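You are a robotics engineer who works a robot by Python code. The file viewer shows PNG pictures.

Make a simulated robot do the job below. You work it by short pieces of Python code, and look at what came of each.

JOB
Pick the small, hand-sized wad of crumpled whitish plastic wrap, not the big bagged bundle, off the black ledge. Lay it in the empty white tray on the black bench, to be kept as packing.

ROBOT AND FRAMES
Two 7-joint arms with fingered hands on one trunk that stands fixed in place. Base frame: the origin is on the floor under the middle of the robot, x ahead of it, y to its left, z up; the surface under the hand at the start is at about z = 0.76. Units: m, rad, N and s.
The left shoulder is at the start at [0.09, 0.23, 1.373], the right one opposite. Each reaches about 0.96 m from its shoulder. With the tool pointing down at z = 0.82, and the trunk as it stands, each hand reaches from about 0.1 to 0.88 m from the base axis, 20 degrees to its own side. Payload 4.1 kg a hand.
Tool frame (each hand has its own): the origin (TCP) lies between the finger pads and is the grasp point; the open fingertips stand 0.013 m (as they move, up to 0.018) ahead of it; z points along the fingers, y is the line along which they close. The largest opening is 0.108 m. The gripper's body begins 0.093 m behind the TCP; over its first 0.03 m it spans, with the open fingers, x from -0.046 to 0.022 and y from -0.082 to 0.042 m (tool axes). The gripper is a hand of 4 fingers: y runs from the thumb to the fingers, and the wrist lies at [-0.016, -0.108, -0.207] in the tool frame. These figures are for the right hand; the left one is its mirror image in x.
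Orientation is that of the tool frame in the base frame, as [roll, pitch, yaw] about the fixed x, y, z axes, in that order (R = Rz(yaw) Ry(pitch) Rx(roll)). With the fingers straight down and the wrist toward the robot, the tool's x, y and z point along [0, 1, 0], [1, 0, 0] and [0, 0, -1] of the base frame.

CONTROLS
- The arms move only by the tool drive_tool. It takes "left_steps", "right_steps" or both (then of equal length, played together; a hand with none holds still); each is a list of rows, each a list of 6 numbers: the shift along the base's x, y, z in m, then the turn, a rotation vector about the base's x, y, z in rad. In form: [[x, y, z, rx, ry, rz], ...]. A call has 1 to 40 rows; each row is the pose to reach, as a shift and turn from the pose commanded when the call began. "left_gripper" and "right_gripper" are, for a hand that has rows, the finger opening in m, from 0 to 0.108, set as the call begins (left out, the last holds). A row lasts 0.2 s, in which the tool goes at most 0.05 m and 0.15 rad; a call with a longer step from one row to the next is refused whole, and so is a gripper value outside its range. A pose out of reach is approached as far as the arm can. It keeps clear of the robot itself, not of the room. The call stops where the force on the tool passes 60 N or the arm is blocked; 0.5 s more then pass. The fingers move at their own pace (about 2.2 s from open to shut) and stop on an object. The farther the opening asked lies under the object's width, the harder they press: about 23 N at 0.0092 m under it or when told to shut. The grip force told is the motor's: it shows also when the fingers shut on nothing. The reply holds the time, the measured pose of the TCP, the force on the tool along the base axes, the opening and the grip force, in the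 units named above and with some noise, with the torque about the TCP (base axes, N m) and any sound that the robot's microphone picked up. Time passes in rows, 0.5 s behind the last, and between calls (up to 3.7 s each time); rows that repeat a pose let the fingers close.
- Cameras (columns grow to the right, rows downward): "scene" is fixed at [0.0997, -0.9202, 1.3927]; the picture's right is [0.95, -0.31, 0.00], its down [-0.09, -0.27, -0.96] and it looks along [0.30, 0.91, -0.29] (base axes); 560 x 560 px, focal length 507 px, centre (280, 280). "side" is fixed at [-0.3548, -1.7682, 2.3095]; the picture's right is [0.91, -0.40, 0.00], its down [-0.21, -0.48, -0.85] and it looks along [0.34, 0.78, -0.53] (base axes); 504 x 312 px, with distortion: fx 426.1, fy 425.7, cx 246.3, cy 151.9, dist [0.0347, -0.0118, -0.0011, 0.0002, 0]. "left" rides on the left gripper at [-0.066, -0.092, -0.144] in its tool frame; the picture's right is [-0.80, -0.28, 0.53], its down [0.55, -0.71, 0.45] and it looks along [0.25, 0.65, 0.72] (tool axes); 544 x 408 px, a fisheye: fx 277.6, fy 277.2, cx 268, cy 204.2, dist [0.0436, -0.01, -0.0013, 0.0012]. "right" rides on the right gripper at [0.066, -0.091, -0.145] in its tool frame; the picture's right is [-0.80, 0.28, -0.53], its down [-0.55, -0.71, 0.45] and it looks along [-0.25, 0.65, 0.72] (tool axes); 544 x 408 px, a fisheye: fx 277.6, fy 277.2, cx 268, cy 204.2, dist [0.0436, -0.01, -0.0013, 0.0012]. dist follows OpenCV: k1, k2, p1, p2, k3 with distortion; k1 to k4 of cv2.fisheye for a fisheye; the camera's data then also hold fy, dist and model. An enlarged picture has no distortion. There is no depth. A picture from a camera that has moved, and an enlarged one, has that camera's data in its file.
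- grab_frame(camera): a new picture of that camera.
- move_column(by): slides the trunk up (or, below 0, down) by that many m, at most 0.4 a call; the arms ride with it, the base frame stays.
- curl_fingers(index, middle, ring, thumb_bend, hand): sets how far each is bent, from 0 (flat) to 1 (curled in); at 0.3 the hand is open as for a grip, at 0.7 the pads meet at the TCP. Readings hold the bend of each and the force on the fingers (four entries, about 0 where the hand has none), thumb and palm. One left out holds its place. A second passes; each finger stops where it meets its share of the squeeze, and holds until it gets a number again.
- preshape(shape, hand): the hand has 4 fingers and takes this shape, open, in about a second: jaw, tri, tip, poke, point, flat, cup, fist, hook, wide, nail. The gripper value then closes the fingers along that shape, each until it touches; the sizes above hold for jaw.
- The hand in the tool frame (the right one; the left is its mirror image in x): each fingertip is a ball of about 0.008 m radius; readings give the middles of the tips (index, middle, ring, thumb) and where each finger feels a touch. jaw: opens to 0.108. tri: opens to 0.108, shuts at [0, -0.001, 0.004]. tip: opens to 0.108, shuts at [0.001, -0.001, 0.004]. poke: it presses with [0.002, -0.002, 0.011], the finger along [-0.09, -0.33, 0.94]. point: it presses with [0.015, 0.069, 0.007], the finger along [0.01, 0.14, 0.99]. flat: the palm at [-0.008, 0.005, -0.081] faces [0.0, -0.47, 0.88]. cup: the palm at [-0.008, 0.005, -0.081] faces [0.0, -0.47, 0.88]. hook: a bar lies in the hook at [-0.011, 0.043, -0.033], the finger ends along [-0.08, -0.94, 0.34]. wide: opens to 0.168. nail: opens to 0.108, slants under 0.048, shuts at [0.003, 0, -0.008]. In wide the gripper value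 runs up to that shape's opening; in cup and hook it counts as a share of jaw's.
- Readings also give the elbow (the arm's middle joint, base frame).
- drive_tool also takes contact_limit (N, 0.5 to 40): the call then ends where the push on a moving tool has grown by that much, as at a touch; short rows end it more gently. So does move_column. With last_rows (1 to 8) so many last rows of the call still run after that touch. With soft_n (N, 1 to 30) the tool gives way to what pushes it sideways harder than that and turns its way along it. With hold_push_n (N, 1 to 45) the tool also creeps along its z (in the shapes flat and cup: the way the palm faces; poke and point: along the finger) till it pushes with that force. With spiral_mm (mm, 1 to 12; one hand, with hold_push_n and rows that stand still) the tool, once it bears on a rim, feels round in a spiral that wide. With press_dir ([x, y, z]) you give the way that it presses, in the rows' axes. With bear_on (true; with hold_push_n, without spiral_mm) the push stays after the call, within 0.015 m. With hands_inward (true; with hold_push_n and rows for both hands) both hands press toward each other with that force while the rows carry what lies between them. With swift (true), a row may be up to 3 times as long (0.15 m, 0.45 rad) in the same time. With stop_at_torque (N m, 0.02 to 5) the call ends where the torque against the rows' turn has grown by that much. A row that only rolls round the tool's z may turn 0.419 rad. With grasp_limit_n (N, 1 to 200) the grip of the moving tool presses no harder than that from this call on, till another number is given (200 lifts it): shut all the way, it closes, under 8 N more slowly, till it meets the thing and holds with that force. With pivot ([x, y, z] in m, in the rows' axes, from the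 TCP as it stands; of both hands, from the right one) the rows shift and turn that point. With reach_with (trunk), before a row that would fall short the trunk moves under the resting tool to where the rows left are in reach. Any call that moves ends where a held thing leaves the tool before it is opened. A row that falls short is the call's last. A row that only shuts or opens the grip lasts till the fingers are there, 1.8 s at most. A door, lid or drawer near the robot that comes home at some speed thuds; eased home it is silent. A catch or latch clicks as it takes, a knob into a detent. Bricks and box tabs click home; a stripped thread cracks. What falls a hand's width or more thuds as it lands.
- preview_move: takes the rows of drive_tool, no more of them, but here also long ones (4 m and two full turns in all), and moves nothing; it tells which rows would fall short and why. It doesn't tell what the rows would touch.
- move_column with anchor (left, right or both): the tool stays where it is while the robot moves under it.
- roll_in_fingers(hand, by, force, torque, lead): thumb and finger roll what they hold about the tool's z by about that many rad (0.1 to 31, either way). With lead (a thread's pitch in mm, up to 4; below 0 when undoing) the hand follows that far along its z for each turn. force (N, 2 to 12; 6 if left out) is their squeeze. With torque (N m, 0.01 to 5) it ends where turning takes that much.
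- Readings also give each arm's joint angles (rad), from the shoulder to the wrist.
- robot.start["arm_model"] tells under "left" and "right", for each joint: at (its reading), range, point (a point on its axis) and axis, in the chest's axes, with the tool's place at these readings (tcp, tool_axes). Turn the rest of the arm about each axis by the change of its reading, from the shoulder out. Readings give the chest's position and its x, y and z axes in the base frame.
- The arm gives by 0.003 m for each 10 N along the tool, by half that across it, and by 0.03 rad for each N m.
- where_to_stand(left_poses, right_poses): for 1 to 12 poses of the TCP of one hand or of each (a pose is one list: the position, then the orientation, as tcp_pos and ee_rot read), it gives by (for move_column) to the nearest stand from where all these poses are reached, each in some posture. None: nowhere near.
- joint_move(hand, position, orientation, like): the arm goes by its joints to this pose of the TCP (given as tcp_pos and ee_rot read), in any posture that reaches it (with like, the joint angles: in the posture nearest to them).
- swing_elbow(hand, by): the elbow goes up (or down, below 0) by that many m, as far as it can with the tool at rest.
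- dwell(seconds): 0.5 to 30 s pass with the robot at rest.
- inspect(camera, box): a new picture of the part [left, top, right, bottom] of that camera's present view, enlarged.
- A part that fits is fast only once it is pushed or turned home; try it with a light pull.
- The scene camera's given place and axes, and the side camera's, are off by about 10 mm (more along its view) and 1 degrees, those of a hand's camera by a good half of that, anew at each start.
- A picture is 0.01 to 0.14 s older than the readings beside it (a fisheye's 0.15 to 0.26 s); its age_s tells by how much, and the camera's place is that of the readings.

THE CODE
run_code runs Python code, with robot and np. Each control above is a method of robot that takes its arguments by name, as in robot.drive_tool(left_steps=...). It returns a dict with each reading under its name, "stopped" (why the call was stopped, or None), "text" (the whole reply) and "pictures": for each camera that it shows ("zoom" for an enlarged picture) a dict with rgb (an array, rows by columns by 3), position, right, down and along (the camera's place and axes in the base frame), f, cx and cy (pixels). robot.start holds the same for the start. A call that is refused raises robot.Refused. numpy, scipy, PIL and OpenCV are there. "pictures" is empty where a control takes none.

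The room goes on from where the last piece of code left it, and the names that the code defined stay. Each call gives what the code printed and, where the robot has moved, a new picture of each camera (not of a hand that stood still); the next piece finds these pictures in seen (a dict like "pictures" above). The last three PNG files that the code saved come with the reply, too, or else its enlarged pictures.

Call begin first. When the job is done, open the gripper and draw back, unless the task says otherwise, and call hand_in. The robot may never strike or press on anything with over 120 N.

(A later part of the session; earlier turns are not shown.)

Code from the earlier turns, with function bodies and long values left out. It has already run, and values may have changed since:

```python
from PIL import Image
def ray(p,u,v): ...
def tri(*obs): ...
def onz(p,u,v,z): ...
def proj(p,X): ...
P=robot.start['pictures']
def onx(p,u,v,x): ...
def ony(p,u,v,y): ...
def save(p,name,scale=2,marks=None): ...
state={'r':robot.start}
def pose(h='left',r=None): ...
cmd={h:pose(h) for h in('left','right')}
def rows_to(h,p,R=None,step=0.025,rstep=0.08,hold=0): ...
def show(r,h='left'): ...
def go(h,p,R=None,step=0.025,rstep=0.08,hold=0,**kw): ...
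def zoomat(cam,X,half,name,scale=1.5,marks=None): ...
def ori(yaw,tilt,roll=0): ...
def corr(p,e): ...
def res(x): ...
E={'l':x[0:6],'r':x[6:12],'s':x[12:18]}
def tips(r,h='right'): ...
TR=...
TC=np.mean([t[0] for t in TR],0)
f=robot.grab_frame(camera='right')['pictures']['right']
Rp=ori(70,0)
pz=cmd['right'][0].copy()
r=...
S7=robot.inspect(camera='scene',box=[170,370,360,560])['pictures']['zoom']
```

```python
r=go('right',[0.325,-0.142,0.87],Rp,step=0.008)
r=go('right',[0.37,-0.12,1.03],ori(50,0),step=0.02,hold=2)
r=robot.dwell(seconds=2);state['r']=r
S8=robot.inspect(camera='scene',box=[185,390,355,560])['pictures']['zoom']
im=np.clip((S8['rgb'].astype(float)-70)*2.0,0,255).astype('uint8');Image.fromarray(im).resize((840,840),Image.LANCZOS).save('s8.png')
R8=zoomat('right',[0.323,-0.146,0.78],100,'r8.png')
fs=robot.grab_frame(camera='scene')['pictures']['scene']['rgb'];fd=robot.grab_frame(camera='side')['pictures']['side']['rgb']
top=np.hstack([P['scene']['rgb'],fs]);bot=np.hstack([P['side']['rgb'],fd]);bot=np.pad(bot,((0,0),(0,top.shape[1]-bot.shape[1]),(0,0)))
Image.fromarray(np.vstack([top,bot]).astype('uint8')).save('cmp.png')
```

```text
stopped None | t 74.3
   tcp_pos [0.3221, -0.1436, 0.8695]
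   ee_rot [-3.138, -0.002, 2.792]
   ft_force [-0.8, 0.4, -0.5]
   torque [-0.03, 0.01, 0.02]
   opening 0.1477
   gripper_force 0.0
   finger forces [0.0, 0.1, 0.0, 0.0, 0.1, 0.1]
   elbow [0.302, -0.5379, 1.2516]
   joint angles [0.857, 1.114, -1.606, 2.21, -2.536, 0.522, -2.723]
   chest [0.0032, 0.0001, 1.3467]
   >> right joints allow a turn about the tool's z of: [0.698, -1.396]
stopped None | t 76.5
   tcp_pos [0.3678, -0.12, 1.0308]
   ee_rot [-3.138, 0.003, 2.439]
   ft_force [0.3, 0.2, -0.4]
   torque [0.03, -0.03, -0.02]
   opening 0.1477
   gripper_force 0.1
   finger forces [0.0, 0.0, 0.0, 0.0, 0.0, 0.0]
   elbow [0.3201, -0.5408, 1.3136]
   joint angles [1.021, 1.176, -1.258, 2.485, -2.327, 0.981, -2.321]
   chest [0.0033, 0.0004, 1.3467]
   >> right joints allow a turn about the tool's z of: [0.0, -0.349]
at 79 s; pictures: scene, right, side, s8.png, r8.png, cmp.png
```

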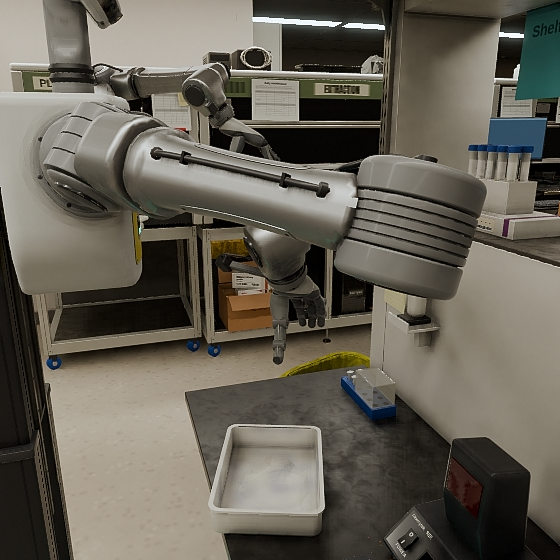

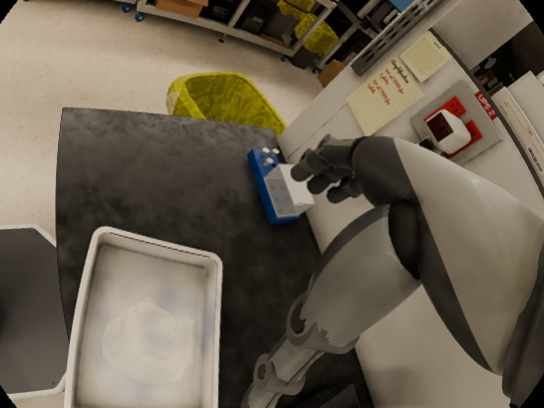

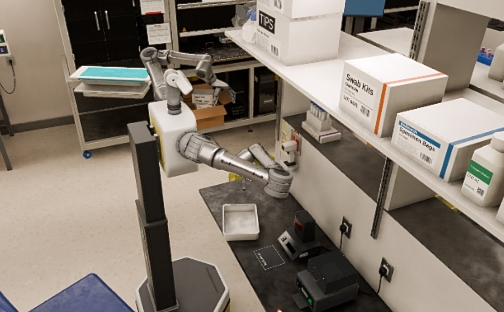

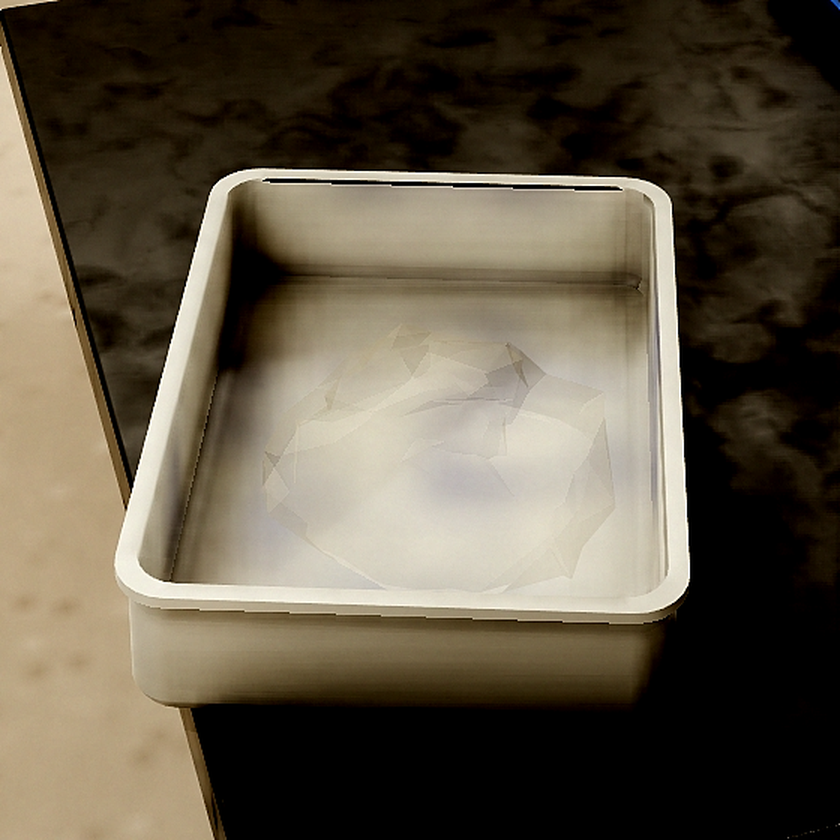

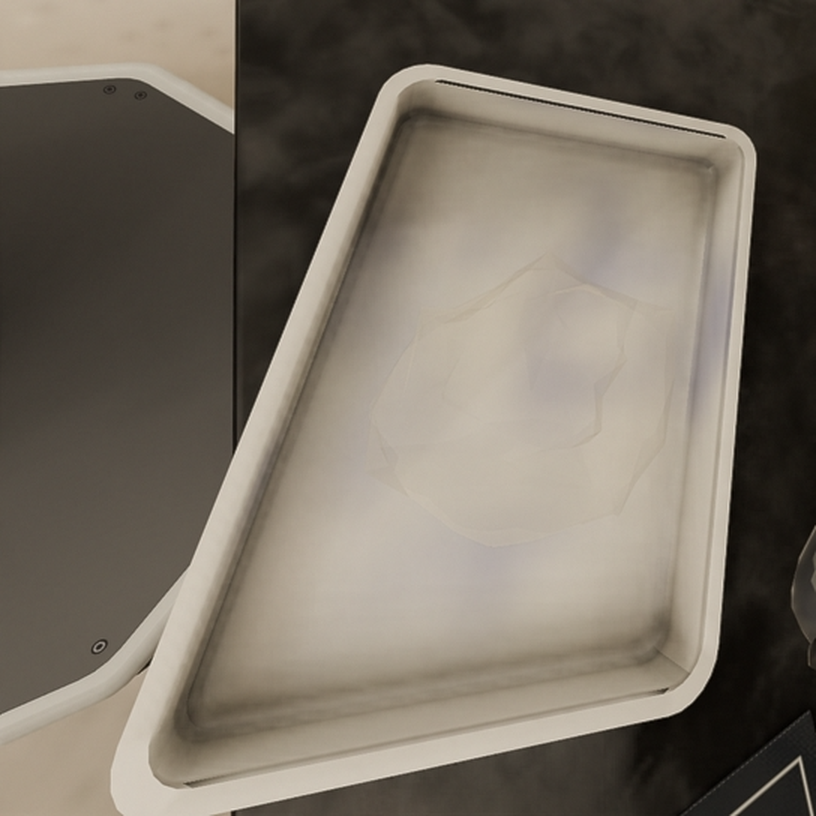

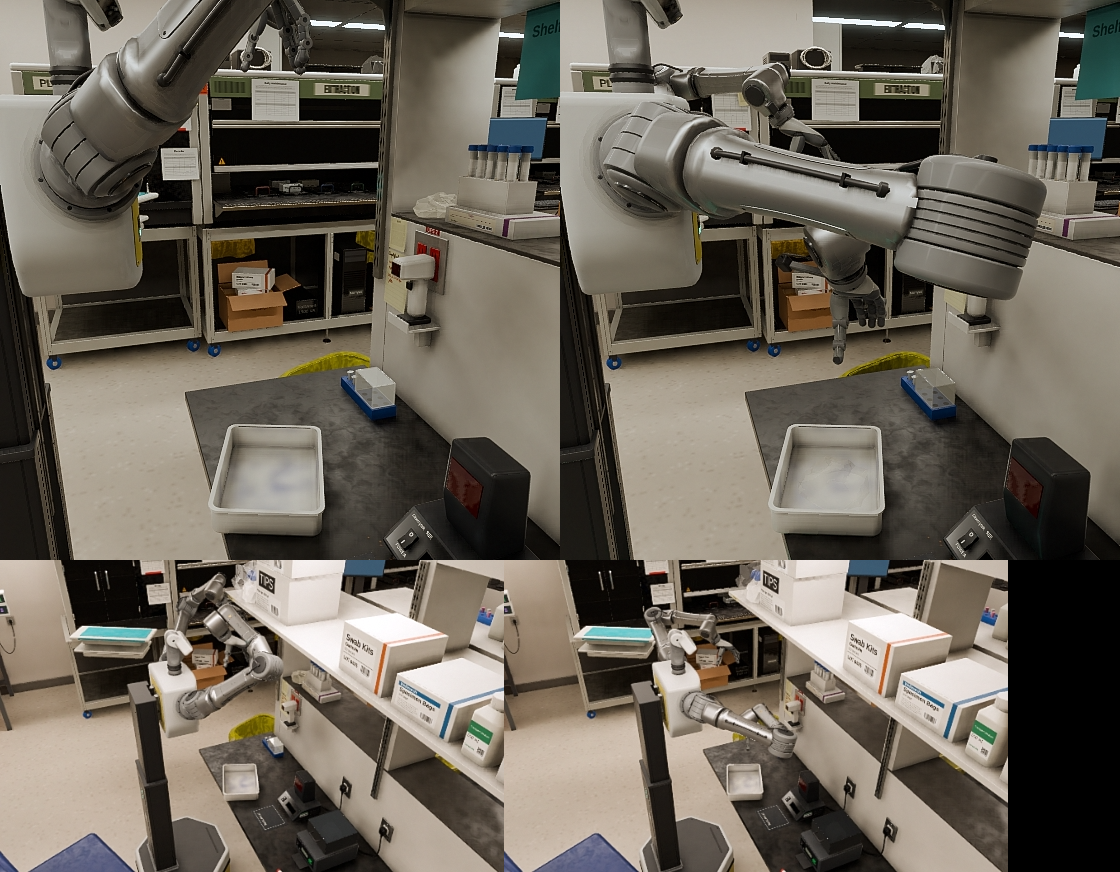

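Request:
hand_in()

```text
Handed in.
```

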